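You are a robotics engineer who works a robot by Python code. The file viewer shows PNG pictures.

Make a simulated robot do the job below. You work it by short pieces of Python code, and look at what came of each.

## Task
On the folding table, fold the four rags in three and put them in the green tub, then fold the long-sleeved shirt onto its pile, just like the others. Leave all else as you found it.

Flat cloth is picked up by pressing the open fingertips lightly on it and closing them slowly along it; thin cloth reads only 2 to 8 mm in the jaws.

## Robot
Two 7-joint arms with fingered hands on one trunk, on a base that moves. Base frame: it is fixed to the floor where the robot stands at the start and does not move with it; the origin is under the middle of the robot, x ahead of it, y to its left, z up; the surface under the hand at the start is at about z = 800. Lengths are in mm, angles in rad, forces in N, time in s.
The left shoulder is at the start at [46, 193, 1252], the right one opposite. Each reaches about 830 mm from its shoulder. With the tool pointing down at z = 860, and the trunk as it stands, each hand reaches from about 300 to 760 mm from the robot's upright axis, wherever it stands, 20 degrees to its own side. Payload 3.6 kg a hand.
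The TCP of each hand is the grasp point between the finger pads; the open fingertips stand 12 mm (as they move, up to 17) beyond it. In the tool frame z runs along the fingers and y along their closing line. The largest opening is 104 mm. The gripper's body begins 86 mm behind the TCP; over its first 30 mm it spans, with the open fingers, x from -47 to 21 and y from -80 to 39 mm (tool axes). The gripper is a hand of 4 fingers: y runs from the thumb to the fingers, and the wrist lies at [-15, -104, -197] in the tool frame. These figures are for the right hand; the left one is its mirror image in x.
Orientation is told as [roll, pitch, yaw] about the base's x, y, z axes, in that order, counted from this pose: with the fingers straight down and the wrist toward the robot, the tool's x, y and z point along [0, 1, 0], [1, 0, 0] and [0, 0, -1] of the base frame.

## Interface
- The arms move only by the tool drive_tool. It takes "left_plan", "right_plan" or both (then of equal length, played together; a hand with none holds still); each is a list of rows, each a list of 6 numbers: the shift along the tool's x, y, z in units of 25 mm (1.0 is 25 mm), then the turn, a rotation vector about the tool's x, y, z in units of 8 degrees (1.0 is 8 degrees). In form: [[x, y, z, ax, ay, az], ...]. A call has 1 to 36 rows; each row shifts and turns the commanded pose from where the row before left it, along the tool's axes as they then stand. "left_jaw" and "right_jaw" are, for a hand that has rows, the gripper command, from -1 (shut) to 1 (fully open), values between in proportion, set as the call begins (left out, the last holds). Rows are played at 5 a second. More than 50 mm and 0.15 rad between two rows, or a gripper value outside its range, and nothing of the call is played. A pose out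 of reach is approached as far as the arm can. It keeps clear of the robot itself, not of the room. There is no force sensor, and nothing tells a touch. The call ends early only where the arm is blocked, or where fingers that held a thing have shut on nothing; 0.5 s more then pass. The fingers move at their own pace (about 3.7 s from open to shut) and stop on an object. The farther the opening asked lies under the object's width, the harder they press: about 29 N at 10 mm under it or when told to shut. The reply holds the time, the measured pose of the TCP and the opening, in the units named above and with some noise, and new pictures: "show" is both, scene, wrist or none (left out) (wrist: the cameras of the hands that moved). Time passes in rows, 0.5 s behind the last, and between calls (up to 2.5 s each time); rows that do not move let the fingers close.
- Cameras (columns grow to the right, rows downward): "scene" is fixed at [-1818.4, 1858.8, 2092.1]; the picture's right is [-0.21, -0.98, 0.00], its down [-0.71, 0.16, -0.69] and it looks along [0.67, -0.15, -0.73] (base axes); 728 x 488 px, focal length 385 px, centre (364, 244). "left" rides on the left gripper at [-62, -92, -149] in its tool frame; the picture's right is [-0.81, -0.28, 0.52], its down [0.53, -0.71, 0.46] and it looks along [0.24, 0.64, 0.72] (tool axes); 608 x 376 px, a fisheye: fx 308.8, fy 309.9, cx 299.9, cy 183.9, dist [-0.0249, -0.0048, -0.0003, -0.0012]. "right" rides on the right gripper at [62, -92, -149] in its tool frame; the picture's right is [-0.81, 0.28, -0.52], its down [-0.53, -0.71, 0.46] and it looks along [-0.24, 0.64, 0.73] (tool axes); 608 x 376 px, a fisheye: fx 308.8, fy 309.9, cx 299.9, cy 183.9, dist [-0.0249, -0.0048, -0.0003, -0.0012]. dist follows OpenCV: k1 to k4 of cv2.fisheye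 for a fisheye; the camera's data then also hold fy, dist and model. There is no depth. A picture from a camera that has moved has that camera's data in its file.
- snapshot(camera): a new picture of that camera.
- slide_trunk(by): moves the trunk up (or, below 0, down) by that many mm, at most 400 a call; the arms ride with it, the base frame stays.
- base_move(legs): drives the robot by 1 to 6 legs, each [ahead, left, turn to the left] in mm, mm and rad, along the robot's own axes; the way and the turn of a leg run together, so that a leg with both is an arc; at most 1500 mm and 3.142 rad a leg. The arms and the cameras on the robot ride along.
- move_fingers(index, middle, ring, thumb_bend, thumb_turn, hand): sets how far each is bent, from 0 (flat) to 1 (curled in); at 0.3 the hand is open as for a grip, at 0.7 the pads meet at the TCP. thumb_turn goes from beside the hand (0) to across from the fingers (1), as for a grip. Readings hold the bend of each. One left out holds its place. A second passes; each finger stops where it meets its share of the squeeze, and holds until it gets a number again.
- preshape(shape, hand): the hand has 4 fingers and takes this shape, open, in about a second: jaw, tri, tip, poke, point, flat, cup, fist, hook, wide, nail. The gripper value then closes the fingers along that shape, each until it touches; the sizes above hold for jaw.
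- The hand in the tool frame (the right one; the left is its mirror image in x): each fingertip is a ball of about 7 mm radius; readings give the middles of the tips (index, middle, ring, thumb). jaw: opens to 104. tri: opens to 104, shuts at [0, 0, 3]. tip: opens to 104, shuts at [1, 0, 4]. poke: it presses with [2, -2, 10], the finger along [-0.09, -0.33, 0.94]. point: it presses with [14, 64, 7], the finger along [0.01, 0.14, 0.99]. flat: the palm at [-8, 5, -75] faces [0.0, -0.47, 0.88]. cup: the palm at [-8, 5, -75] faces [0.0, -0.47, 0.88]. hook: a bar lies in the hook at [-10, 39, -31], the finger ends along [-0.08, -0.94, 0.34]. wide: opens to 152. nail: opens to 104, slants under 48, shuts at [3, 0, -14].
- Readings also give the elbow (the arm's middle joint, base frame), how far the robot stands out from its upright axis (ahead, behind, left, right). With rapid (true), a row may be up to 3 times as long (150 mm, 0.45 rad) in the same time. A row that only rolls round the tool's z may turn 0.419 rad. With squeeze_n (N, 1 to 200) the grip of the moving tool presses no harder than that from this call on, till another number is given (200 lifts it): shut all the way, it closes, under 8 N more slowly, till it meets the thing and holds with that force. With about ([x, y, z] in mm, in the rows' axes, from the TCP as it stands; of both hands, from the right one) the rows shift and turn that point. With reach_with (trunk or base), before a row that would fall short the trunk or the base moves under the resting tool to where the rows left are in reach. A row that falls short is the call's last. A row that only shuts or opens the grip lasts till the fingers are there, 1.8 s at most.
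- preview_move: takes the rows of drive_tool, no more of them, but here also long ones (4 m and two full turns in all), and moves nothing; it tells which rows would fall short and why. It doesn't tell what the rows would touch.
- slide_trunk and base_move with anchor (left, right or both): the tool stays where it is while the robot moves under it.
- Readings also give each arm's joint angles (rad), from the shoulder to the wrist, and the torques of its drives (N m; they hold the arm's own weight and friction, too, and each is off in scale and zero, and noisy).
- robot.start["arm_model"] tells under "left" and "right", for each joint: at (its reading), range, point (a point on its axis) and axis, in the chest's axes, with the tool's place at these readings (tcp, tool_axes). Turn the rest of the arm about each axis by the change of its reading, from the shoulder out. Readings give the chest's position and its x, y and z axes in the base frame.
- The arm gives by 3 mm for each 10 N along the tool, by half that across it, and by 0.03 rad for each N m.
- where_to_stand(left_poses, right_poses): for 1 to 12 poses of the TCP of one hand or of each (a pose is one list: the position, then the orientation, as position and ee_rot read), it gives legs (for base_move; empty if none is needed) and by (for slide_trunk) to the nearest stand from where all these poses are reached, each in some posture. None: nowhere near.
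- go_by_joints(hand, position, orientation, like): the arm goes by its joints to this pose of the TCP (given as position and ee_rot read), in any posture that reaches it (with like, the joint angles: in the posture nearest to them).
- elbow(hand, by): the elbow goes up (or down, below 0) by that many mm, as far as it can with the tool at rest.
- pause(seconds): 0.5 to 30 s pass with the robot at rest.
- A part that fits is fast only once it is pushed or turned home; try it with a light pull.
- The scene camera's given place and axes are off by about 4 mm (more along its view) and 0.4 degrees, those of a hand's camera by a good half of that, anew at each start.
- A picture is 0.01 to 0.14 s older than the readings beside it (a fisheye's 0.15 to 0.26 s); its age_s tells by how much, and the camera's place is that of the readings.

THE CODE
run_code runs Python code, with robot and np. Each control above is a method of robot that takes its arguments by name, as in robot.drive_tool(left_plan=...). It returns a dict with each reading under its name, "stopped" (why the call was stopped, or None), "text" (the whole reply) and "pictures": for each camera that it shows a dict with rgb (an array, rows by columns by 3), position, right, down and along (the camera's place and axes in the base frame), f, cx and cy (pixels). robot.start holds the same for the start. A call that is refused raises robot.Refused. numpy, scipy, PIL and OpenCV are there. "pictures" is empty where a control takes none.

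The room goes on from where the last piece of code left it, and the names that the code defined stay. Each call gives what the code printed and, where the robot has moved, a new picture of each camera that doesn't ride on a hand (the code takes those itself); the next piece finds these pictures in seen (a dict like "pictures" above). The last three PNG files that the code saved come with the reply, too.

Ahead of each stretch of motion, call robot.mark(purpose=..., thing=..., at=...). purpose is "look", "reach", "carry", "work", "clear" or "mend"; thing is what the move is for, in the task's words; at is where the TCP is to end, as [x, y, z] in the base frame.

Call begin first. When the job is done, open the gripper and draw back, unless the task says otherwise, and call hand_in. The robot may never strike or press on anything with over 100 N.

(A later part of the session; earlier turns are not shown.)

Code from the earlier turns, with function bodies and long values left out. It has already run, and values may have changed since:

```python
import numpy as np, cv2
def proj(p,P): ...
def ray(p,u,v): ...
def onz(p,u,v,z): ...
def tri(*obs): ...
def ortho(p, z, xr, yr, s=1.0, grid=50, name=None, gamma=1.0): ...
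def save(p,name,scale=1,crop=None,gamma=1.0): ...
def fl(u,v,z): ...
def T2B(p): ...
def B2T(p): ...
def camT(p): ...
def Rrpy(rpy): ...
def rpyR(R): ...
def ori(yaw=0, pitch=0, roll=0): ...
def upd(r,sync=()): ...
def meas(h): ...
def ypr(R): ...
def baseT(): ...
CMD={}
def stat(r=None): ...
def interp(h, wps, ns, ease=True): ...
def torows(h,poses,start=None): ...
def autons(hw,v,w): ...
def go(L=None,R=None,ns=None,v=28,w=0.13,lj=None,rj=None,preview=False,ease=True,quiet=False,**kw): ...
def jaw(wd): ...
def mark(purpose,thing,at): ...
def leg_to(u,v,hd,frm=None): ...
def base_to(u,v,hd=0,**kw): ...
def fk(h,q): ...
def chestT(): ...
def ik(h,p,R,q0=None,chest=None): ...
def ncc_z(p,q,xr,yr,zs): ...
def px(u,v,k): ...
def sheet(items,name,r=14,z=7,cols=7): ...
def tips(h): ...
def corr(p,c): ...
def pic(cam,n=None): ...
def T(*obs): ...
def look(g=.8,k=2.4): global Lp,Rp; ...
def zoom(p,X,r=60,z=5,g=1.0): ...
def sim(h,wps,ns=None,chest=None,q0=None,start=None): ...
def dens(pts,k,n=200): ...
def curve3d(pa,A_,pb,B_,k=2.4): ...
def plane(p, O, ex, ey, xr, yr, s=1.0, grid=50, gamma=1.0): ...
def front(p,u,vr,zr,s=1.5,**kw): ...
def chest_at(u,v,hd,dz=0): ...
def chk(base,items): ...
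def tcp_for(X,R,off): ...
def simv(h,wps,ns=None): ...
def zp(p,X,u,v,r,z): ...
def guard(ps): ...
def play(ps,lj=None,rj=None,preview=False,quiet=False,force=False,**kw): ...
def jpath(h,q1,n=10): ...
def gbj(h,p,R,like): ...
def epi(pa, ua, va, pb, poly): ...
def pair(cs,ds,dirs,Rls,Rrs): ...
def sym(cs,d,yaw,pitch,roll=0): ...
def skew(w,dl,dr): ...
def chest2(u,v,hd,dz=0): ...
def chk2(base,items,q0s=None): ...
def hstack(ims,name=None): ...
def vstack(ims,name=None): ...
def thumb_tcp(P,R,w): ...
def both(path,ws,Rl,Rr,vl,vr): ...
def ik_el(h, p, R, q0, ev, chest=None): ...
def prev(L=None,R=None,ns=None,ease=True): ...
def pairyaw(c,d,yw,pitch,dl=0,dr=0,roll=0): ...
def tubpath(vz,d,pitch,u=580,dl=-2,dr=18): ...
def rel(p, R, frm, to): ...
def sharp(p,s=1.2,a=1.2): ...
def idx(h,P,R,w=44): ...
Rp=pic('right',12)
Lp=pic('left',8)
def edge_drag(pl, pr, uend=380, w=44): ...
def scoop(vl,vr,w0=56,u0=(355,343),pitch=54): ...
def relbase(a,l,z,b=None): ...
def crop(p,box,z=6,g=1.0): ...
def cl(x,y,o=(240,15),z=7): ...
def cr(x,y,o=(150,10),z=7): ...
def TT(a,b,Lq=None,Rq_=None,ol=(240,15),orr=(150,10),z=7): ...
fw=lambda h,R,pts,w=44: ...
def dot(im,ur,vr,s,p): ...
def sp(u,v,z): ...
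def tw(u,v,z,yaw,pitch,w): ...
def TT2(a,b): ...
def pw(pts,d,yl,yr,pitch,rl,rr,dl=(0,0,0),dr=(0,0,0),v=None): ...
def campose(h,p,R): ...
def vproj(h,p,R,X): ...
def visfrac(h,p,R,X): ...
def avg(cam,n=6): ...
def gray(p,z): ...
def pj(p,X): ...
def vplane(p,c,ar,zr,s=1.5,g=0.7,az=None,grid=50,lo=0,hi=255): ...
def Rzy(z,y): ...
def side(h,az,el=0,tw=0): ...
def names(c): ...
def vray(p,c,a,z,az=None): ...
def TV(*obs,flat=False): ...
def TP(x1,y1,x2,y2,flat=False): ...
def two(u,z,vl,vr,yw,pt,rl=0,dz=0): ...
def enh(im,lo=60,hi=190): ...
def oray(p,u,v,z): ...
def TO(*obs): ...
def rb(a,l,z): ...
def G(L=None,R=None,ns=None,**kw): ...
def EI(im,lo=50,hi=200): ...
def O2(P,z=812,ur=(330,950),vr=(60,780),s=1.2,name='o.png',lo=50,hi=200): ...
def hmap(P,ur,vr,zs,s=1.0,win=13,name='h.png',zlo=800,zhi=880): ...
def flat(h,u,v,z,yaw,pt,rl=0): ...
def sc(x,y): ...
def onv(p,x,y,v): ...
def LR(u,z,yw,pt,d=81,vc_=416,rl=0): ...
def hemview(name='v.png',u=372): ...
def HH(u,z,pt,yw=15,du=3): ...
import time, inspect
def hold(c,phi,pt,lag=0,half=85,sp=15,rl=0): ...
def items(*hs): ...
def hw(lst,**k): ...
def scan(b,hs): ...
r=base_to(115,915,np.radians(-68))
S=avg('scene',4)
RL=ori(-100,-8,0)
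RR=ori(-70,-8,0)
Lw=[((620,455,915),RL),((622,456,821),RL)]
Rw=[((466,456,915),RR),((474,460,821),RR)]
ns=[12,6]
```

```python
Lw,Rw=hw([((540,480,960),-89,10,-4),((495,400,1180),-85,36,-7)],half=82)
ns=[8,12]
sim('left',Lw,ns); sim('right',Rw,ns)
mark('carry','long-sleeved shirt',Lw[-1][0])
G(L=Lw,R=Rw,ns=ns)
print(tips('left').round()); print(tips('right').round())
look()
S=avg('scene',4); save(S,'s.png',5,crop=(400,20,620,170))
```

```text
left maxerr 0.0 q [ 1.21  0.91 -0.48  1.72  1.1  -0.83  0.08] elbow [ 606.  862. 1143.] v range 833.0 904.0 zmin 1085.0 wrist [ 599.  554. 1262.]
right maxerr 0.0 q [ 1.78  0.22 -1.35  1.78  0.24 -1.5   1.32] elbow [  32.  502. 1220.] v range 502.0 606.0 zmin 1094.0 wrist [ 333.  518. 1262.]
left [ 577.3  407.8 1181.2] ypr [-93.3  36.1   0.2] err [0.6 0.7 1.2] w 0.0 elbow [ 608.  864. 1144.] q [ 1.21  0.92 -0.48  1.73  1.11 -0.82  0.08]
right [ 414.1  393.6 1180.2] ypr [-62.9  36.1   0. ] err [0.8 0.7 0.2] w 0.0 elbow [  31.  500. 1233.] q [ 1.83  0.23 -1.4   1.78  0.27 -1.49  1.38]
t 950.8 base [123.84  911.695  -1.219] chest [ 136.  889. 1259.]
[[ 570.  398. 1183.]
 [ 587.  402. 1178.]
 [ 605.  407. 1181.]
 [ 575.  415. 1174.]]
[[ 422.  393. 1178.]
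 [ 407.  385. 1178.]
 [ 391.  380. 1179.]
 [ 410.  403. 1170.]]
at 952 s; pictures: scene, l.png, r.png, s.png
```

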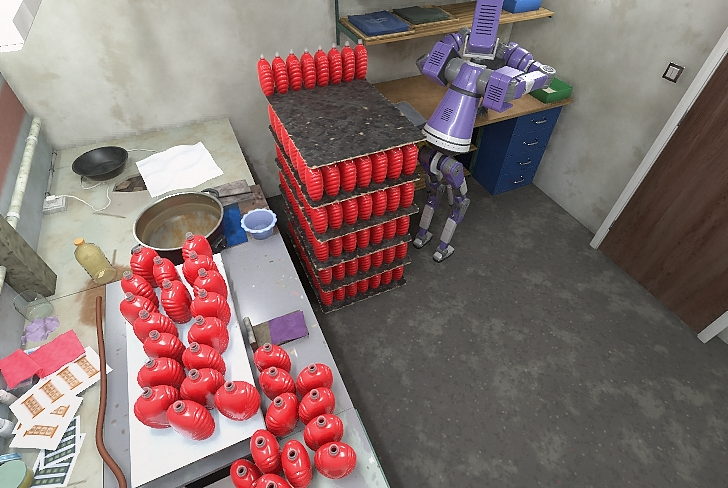

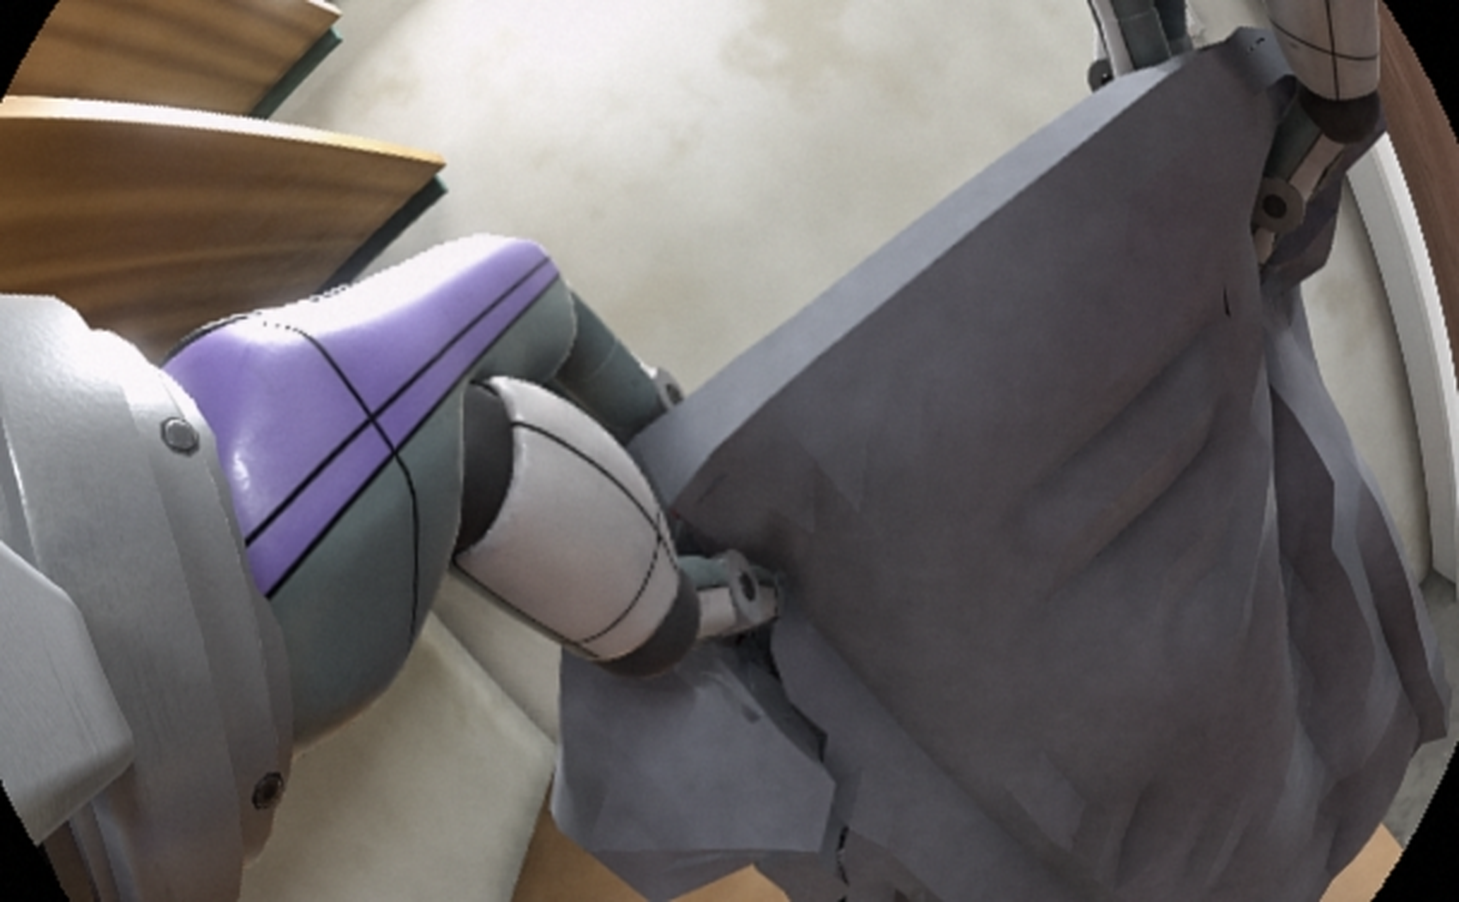

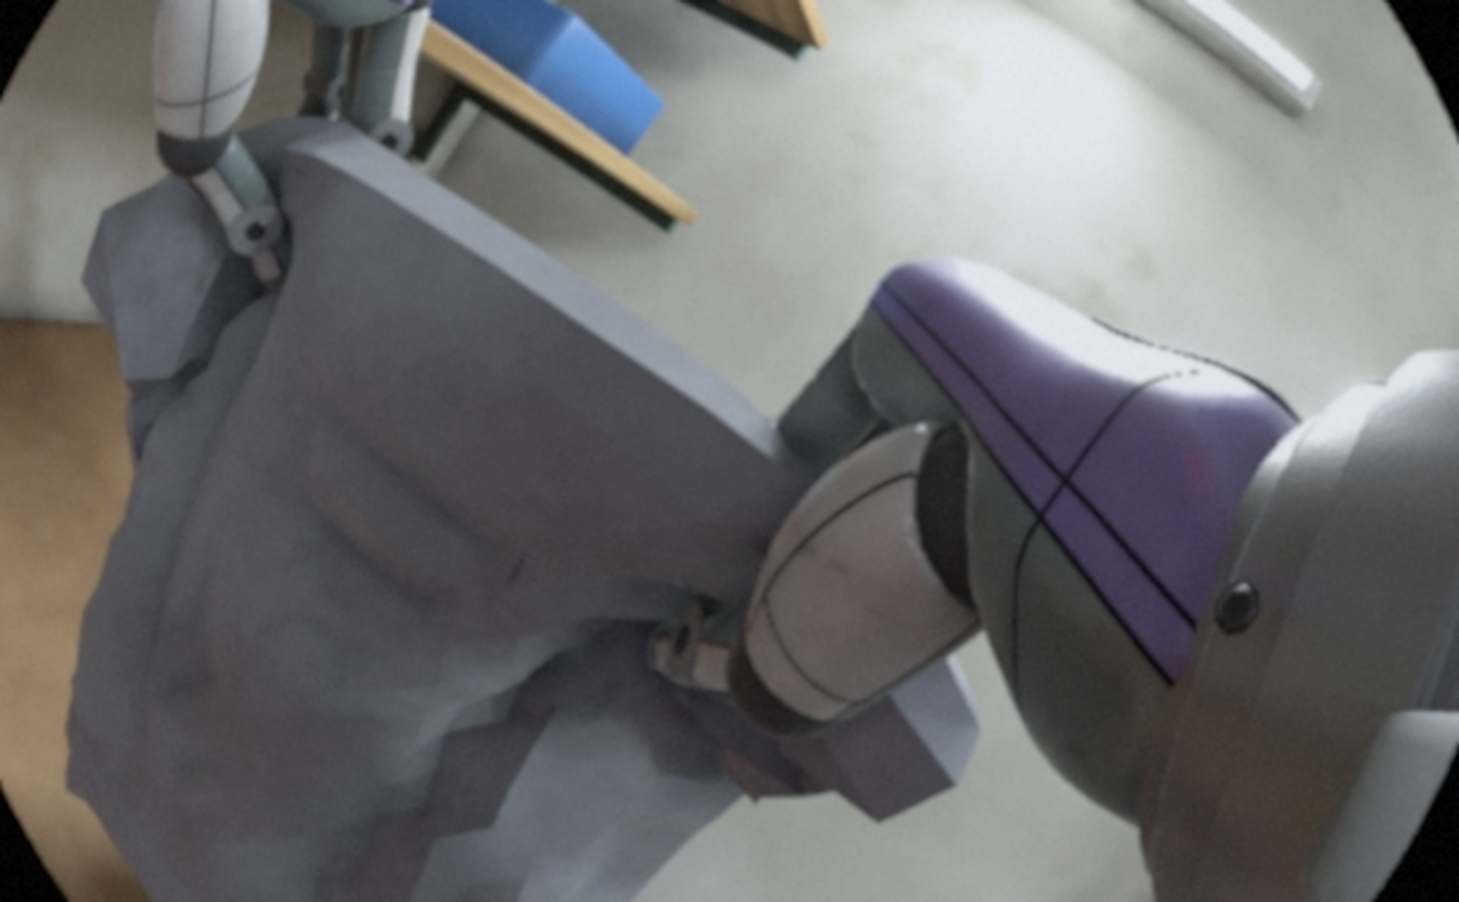

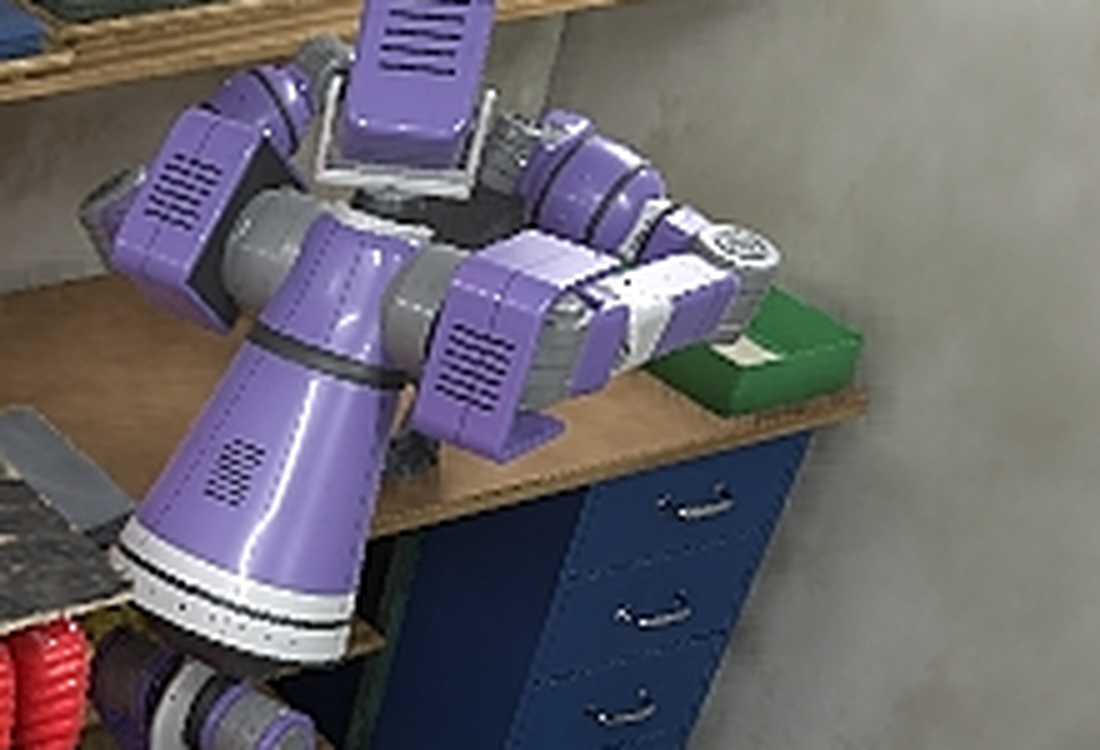

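```python
for z in (810,850,880,900): print(z,np.round(onz(S,483,115,z)))
low=onz(S,483,115,880)
```

```text
810 [432. 468. 810.]
850 [374. 522. 850.]
880 [331. 562. 880.]
900 [302. 588. 900.]
at 952 s; pictures: none, as the robot has not moved
```

```python
S=avg('scene',8); save(S,'s.png',16,crop=(460,80,520,130),gamma=.75)
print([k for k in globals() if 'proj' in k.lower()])
def pj(p,X):
    Xb=toB(np.array(X,float)) if 'toB' in globals() else None
    return Xb
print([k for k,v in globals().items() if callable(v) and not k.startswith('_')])
save(Lp,'l.png',4,crop=(330,180,608,376),gamma=.7); save(Rp,'r.png',4,crop=(0,180,330,376),gamma=.7)
```

```text
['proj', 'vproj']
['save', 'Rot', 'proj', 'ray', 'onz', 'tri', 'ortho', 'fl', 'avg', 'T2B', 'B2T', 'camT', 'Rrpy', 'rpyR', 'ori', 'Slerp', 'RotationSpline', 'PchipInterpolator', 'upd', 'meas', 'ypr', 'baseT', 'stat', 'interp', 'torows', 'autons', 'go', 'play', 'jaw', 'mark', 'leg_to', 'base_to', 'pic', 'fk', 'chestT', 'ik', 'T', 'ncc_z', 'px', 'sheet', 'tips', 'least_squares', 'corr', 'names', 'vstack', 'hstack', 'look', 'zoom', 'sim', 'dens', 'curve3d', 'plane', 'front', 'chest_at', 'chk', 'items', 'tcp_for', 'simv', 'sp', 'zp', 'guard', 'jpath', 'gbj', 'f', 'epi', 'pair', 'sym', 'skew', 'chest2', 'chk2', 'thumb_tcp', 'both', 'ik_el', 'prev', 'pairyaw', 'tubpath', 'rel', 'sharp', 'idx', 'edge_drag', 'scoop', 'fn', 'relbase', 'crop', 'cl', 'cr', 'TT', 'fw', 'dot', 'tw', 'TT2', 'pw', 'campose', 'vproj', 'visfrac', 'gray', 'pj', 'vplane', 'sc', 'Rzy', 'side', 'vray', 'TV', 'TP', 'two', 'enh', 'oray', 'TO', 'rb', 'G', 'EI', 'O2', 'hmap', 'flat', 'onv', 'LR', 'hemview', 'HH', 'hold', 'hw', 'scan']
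at 953 s; pictures: s.png, l.png, r.png
```

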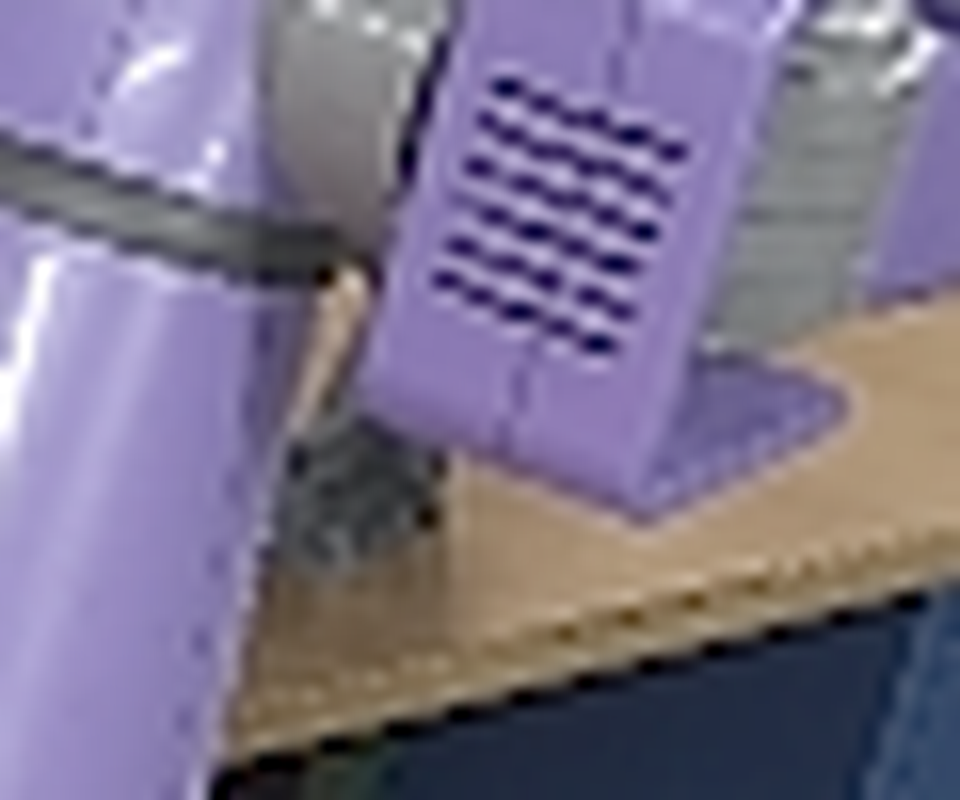

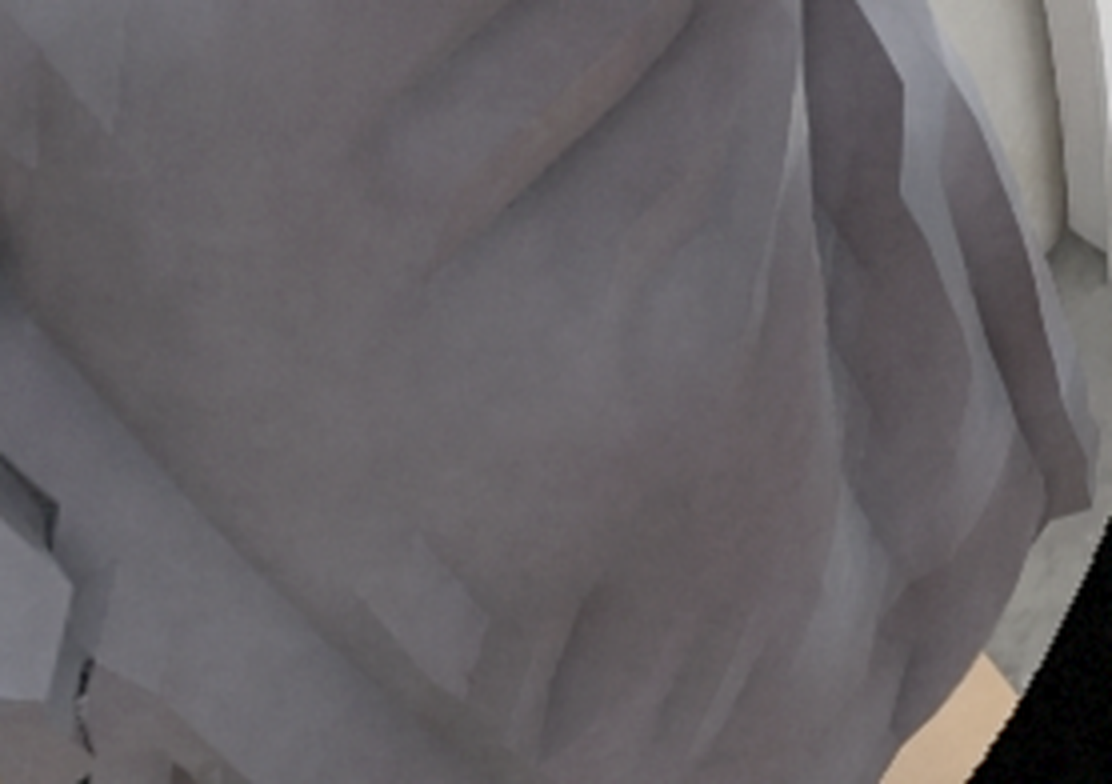

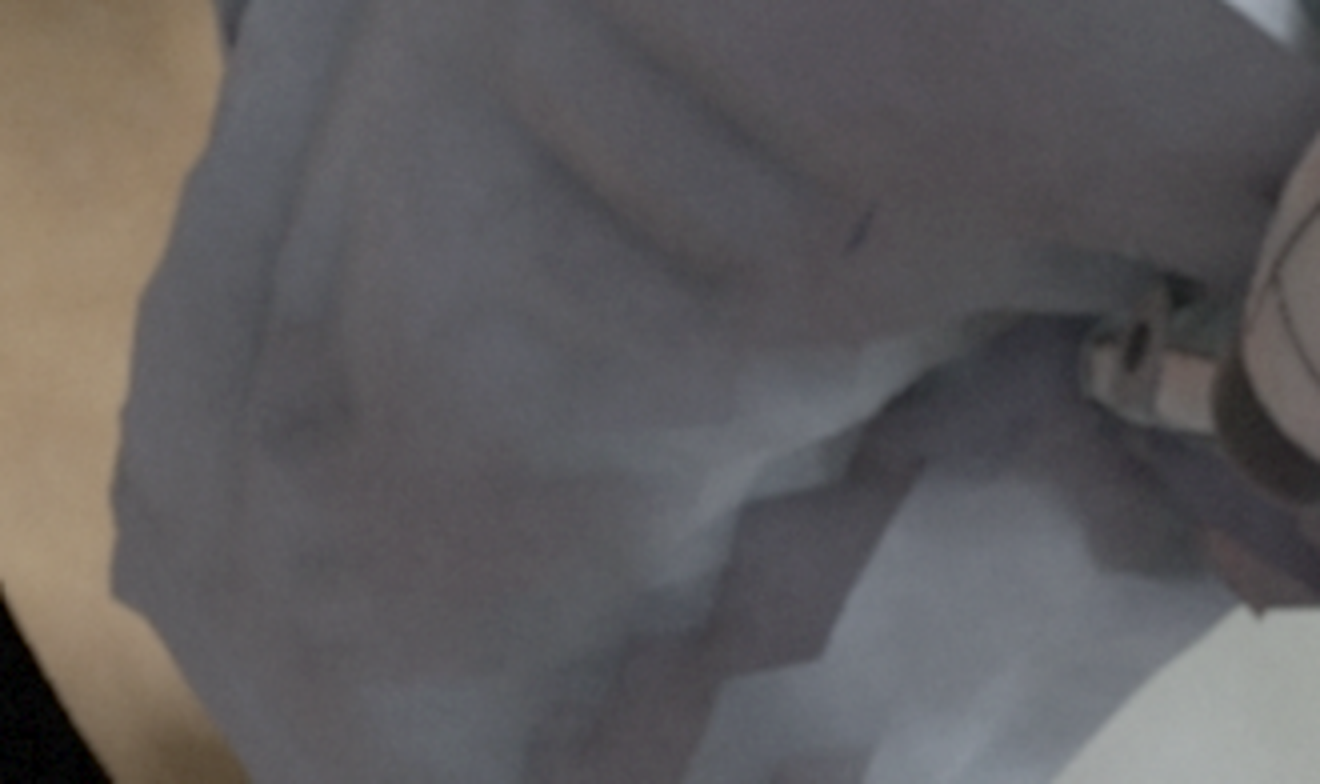

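```python
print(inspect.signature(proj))
for X in [(380,390,880),(420,400,880),(420,430,880),(420,400,801),(500,400,880),(620,410,880),(420,400,1000),(420,480,820),(440,470,801)]:
    print(X,np.round(proj(S,np.array(X,float)),1))
for px_ in [(481,115.5),(487,113),(487,107),(478,108),(482,101),(483,120)]:
    print(px_,[tuple(np.round(onz(S,*px_,z))) for z in (801,830,860,900)])
```

```text
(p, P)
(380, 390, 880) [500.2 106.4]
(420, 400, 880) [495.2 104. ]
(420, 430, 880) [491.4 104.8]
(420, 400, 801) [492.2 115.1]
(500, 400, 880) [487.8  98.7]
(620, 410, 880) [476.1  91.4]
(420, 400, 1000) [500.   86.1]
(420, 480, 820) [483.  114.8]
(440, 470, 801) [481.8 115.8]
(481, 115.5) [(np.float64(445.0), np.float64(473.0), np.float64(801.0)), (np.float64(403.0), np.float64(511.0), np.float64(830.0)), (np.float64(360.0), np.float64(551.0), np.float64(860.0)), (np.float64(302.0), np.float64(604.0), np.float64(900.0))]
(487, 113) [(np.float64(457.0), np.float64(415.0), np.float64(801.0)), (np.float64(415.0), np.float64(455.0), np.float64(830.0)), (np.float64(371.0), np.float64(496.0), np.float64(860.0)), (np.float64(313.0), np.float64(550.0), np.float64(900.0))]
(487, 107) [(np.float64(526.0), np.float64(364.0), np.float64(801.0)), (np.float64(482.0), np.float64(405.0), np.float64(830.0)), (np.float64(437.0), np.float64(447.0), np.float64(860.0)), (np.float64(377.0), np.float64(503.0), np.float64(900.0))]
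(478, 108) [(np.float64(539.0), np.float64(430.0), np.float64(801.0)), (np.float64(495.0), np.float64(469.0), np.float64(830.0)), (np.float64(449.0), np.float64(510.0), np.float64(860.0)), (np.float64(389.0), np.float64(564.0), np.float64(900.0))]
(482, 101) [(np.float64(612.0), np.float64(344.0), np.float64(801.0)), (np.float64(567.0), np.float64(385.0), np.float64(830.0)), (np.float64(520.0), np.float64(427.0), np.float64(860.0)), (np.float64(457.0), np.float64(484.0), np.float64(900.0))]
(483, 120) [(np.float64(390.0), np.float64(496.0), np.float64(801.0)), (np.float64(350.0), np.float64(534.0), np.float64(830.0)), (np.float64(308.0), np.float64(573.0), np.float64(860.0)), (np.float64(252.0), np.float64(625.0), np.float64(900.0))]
at 953 s; pictures: none, as the robot has not moved
```

```python
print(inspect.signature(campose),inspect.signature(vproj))
for X in [(445,473,801),(480,440,830),(450,400,880),(600,400,880),(500,400,801),(600,450,801)]:
    print(X,np.round(proj(Lp,np.array(X,float))),np.round(proj(Rp,np.array(X,float))))
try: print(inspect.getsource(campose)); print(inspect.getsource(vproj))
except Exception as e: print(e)
```

```text
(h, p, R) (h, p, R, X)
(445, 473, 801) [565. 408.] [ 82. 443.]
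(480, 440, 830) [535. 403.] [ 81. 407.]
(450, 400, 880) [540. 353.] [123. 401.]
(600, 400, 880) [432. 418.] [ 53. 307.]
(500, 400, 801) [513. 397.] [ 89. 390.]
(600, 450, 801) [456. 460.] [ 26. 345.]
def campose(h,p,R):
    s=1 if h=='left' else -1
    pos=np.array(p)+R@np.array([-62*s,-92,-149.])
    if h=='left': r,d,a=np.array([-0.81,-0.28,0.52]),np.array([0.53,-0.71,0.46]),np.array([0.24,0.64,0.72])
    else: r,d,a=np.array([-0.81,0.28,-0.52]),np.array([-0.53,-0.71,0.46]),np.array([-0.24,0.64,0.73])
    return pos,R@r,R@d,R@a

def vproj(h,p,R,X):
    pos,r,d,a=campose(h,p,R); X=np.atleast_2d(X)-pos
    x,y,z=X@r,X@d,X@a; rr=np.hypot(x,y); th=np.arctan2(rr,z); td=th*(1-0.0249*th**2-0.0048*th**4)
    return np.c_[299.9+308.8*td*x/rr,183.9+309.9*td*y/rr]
at 953 s; pictures: none, as the robot has not moved
```

```python
pL=CMD['left'][0].copy()
print(vproj('left',pL,ori(-93,12,0),np.array([(445,473,801),(480,440,830),(450,400,880),(600,400,880),(600,450,801),(480,560,801)],float)).round())
mark('look','long-sleeved shirt',pL)
G(L=[(pL,ori(-93,12,0))],ns=[5])
look()
save(Lp,'l2.png',4,crop=(330,150,608,376),gamma=.7)
```

```text
[[525. 337.]
 [498. 330.]
 [501. 288.]
 [409. 347.]
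 [434. 380.]
 [530. 394.]]
left [ 577.3  407.8 1181.2] ypr [-93.2  12.2   0.1] err [0.6 0.7 1.2] w 0.0 elbow [ 596.  795. 1196.] q [ 1.57  0.77 -0.66  1.46  1.16 -1.32  0.03]
right [ 414.2  393.5 1179.8] ypr [-62.9  36.1   0. ] err [ 0.9  0.7 -0.2] w 0.0 elbow [  31.  500. 1233.] q [ 1.83  0.23 -1.4   1.78  0.27 -1.49  1.38]
t 954.6 base [123.84  911.695  -1.219] chest [ 136.  889. 1259.]
at 955 s; pictures: scene, l.png, r.png, l2.png
```

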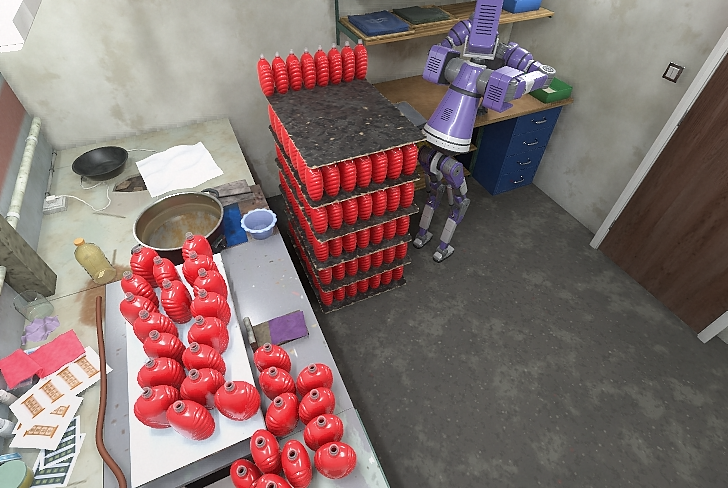

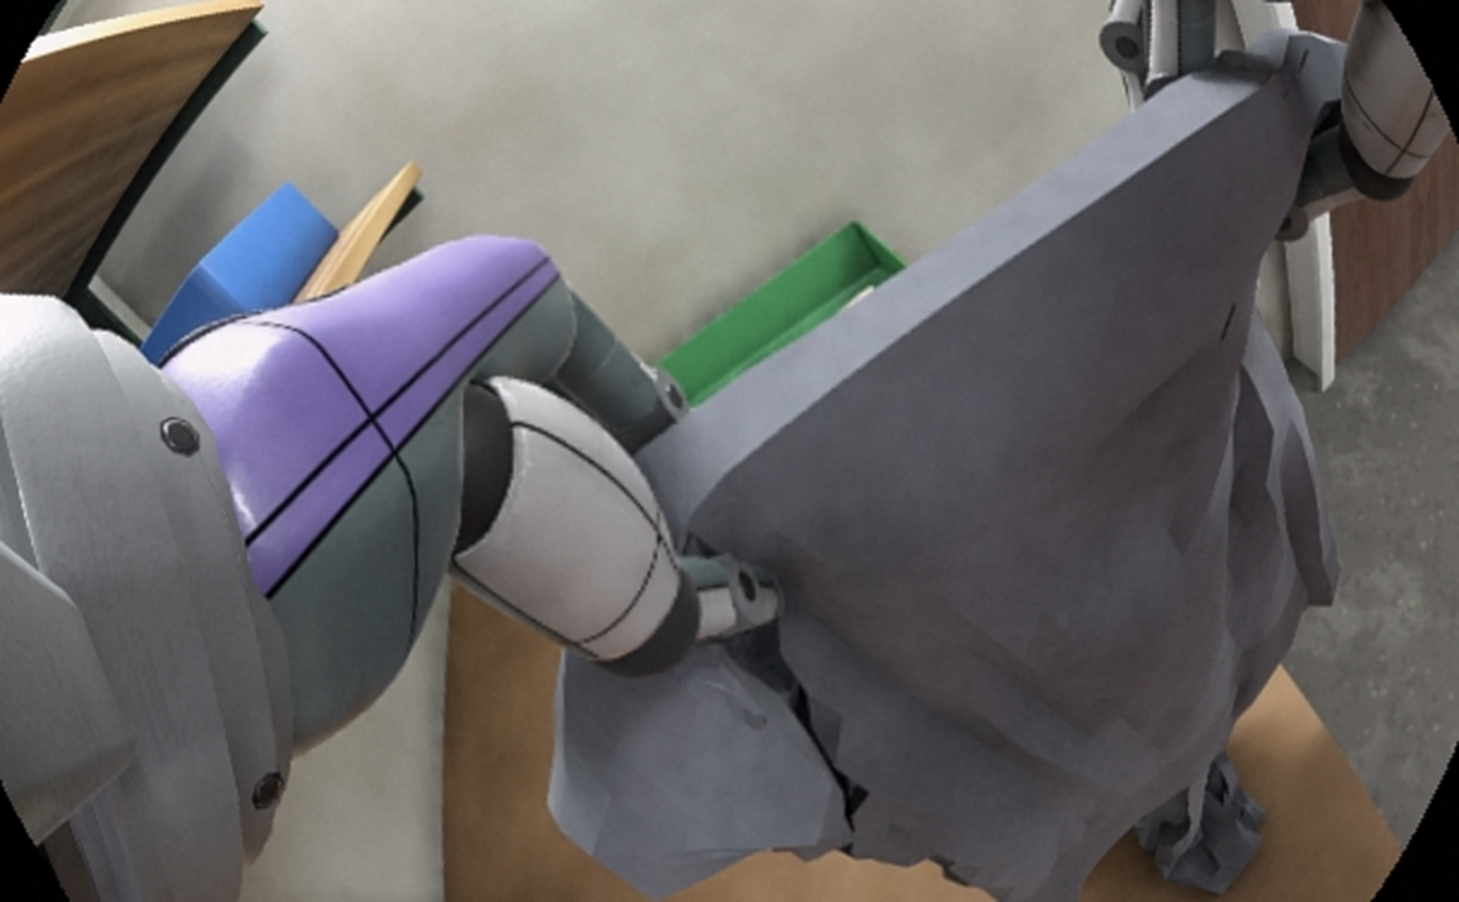

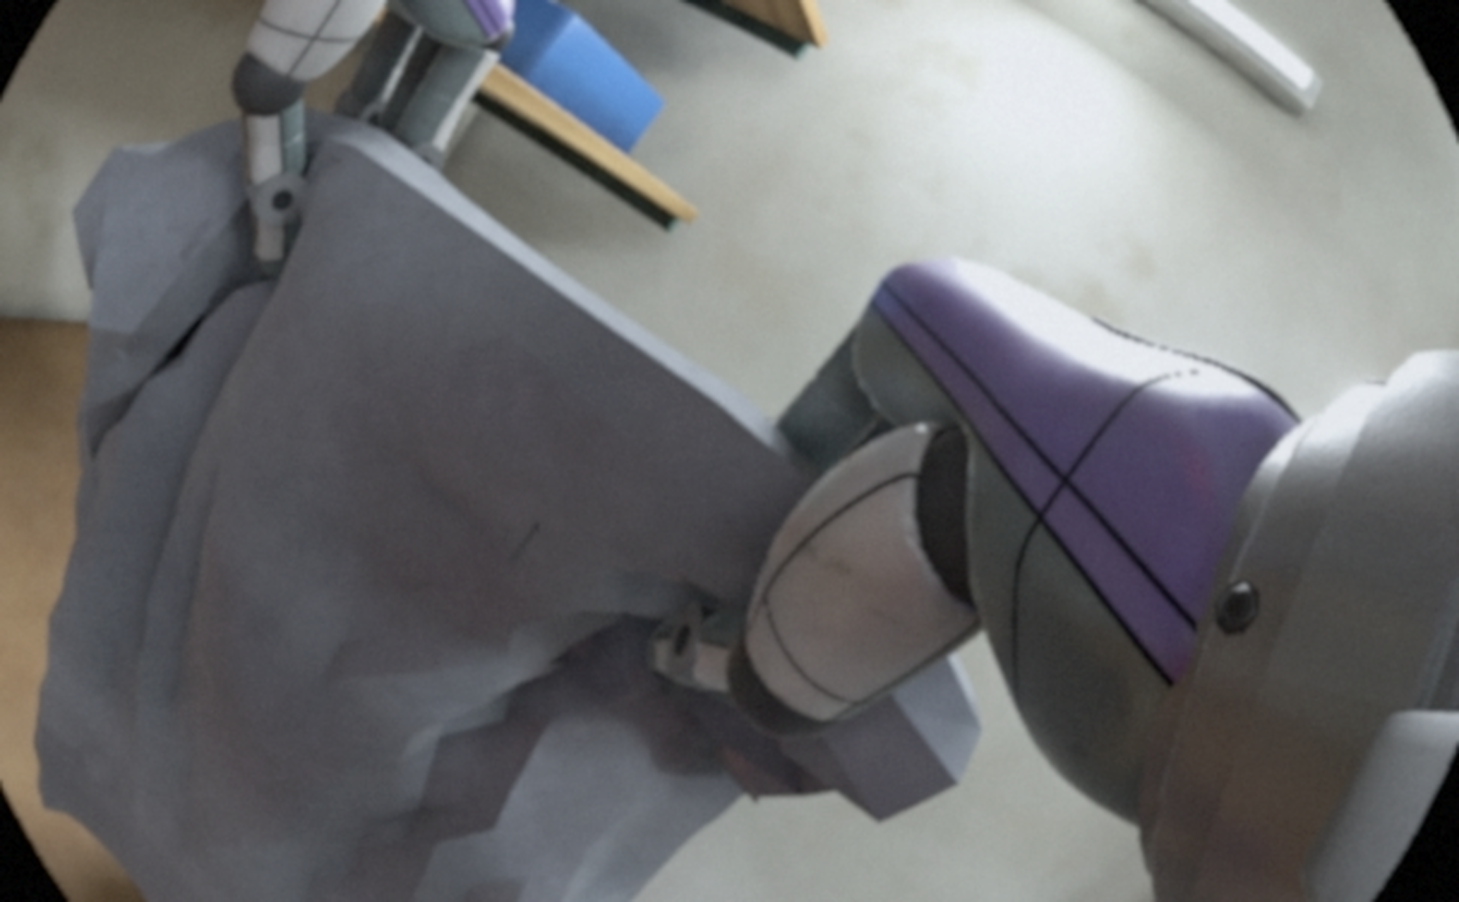

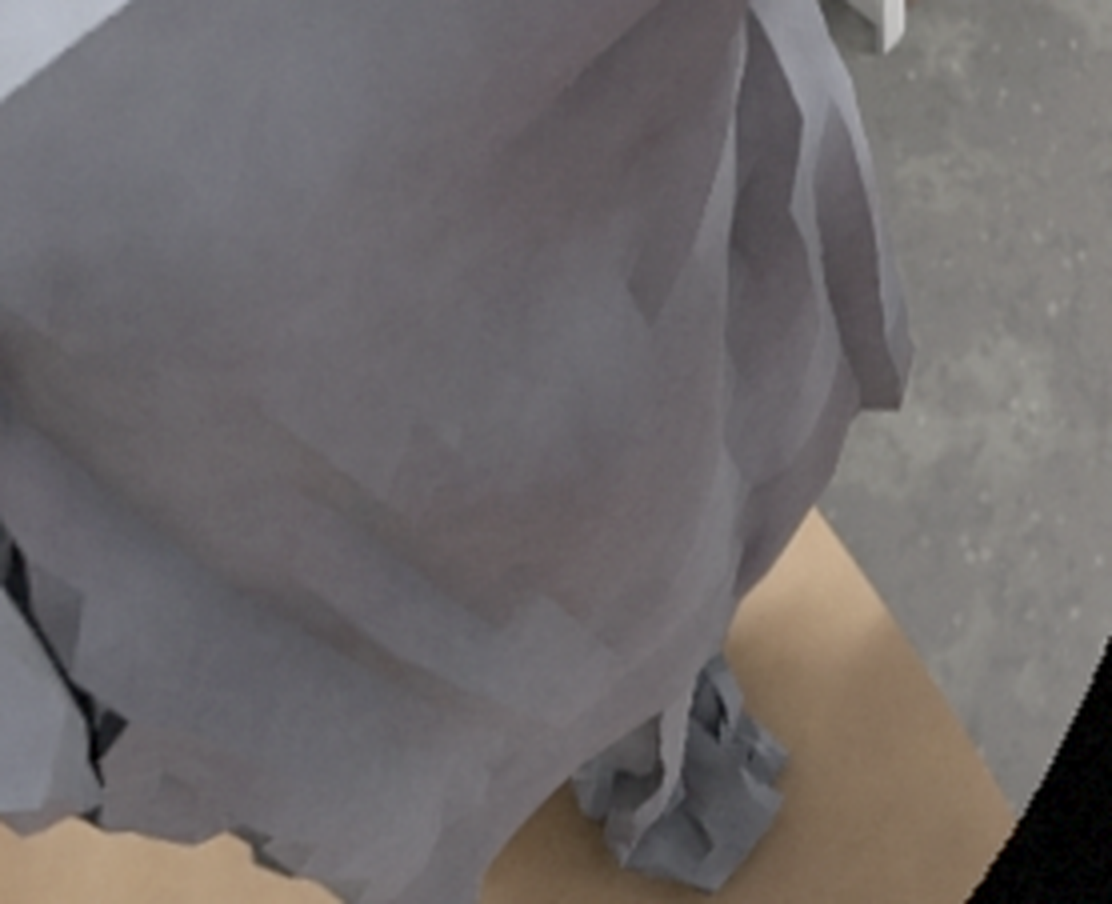

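```python
# shelf corner (left front) from scene; right front corner from two hand cameras
print(T((Lp,418,165,2.4),(Rp,697,215,2.4)) if False else '')
S=avg('scene',8); save(S,'s.png',8,crop=(320,0,460,70))
q0={'left':np.array([1.21,0.92,-0.48,1.73,1.11,-0.82,0.08]),'right':np.array([1.83,0.23,-1.4,1.78,0.27,-1.49,1.38])}
for b in [(70,660,13,0),(120,650,13,0),(120,650,20,0),(160,650,15,0)]:
    e,m,el=scan(b,[hold((725,1031,1450),0,68,-6,82),hold((745,1031,1300),0,56,-6,82),hold((752,1031,1170),0,45,-6,82),hold((620,1031,1000),0,42,-6,82),hold((490,1031,885),0,46,-6,82)])
    print(b,e,m,*el)
```

```text

(70, 660, 13, 0) [0. 0. 0. 0. 0. 0. 0. 0. 0. 0.] [-0.65 -0.95 -0.66 -0.98 -0.66 -0.94 -0.5  -1.28 -0.69 -1.54] [ 300. 1072. 1248.] [ 287. 1076. 1189.] [ 282. 1069. 1154.] [ 136. 1089. 1048.] [  39. 1005.  975.]
(120, 650, 13, 0) [0. 0. 0. 0. 0. 0. 0. 0. 0. 0.] [-0.68 -1.13 -0.66 -1.16 -0.66 -1.12 -0.5  -1.44 -0.77 -1.66] [ 314. 1094. 1223.] [ 293. 1098. 1168.] [ 282. 1091. 1134.] [ 137. 1087. 1046.] [ 52. 987. 977.]
(120, 650, 20, 0) [0. 0. 0. 0. 0. 0. 0. 0. 0. 0.] [-0.67 -1.22 -0.68 -1.25 -0.68 -1.21 -0.54 -1.52 -0.75 -1.74] [ 307. 1078. 1236.] [ 292. 1080. 1178.] [ 284. 1073. 1142.] [ 140. 1078. 1042.] [ 48. 991. 976.]
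(160, 650, 15, 0) [0. 0. 0. 0. 0. 0. 0. 0. 0. 0.] [-0.69 -1.3  -0.66 -1.33 -0.65 -1.29 -0.51 -1.59 -0.82 -1.79] [ 321. 1111. 1212.] [ 295. 1113. 1159.] [ 281. 1107. 1127.] [ 138. 1085. 1043.] [ 61. 975. 978.]
at 956 s; pictures: s.png
```

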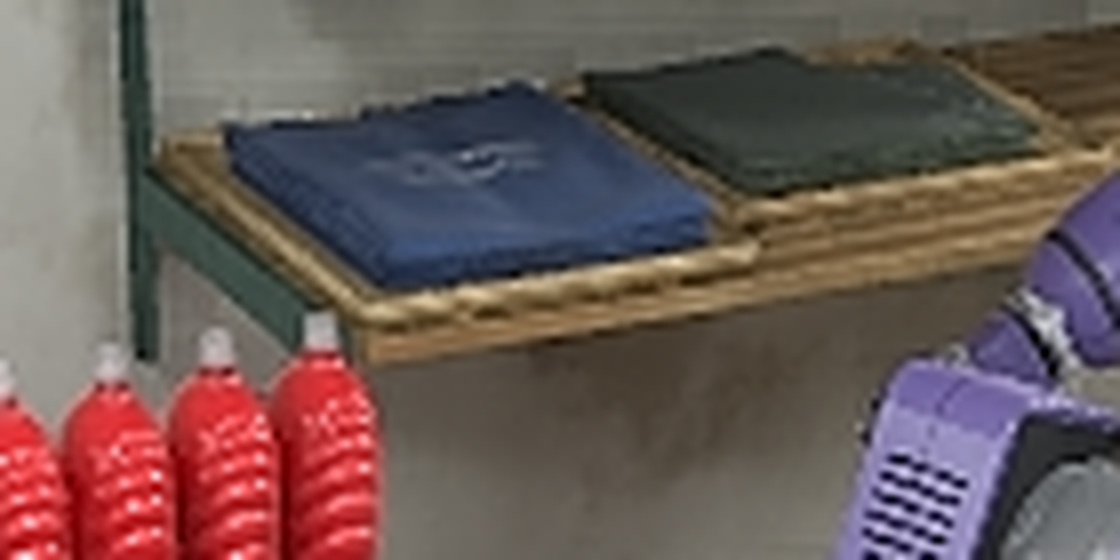

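```python
c=rb(600,230,1460); ph=np.degrees(baseT()[2])-10
Lw,Rw=hw([(c,ph,68,-6)],half=82)
mark('mend','long-sleeved shirt',Lw[-1][0])
G(L=Lw,R=Rw,ns=[13])
S=avg('scene',4); save(S,'s0.png',5,crop=(400,0,620,150))
mark('carry','long-sleeved shirt',(610,1080,1460))
r=base_to(55,665,np.radians(10)); print(r['stopped'],baseT())
S=avg('scene',4); save(S,'s.png',5,crop=(330,0,550,150))
look()
save(S,'s.png',5,crop=(330,0,550,150))
```

```text
left [ 627.7  442.6 1461.1] ypr [-88.9  68.2  -0.1] err [0.5 0.5 1.1] w 0.0 elbow [ 614.  833. 1203.] q [ 1.53  0.88 -0.26  1.62  1.16 -0.72  0.03]
right [ 466.6  414.  1459.6] ypr [-58.4  67.8  -0.2] err [ 0.8  0.8 -0.4] w 0.0 elbow [  72.  526. 1344.] q [ 2.18  0.07 -1.28  1.56  0.08 -1.32  1.32]
t 959.7 base [123.84  911.695  -1.219] chest [ 136.  889. 1259.]
STOPPED: stopped in leg 1: the robot was blocked (the scanner: something stands in an arm's way); the commanded pose is now the measured one
left [ 718.4  622.2 1460.9] ypr [-65.3  68.2  -0.1] err [0. 0. 0.] w 0.0 elbow [ 549.  974. 1203.] q [ 1.53  0.88 -0.26  1.62  1.16 -0.72  0.03]
right [ 581.5  530.6 1459.5] ypr [-34.9  67.8  -0.1] err [0. 0. 0.] w 0.0 elbow [ 176.  476. 1343.] q [ 2.17  0.07 -1.28  1.56  0.08 -1.32  1.32]
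t 966.8 base [ 6.88710e+01  8.55466e+02 -8.04000e-01] chest [  89.  835. 1259.]
stopped in leg 1: the robot was blocked (the scanner: something stands in an arm's way); the commanded pose is now the measured one [ 6.88710014e+01  8.55466279e+02 -8.04000000e-01]
at 968 s; pictures: scene, l.png, r.png, s.png
```

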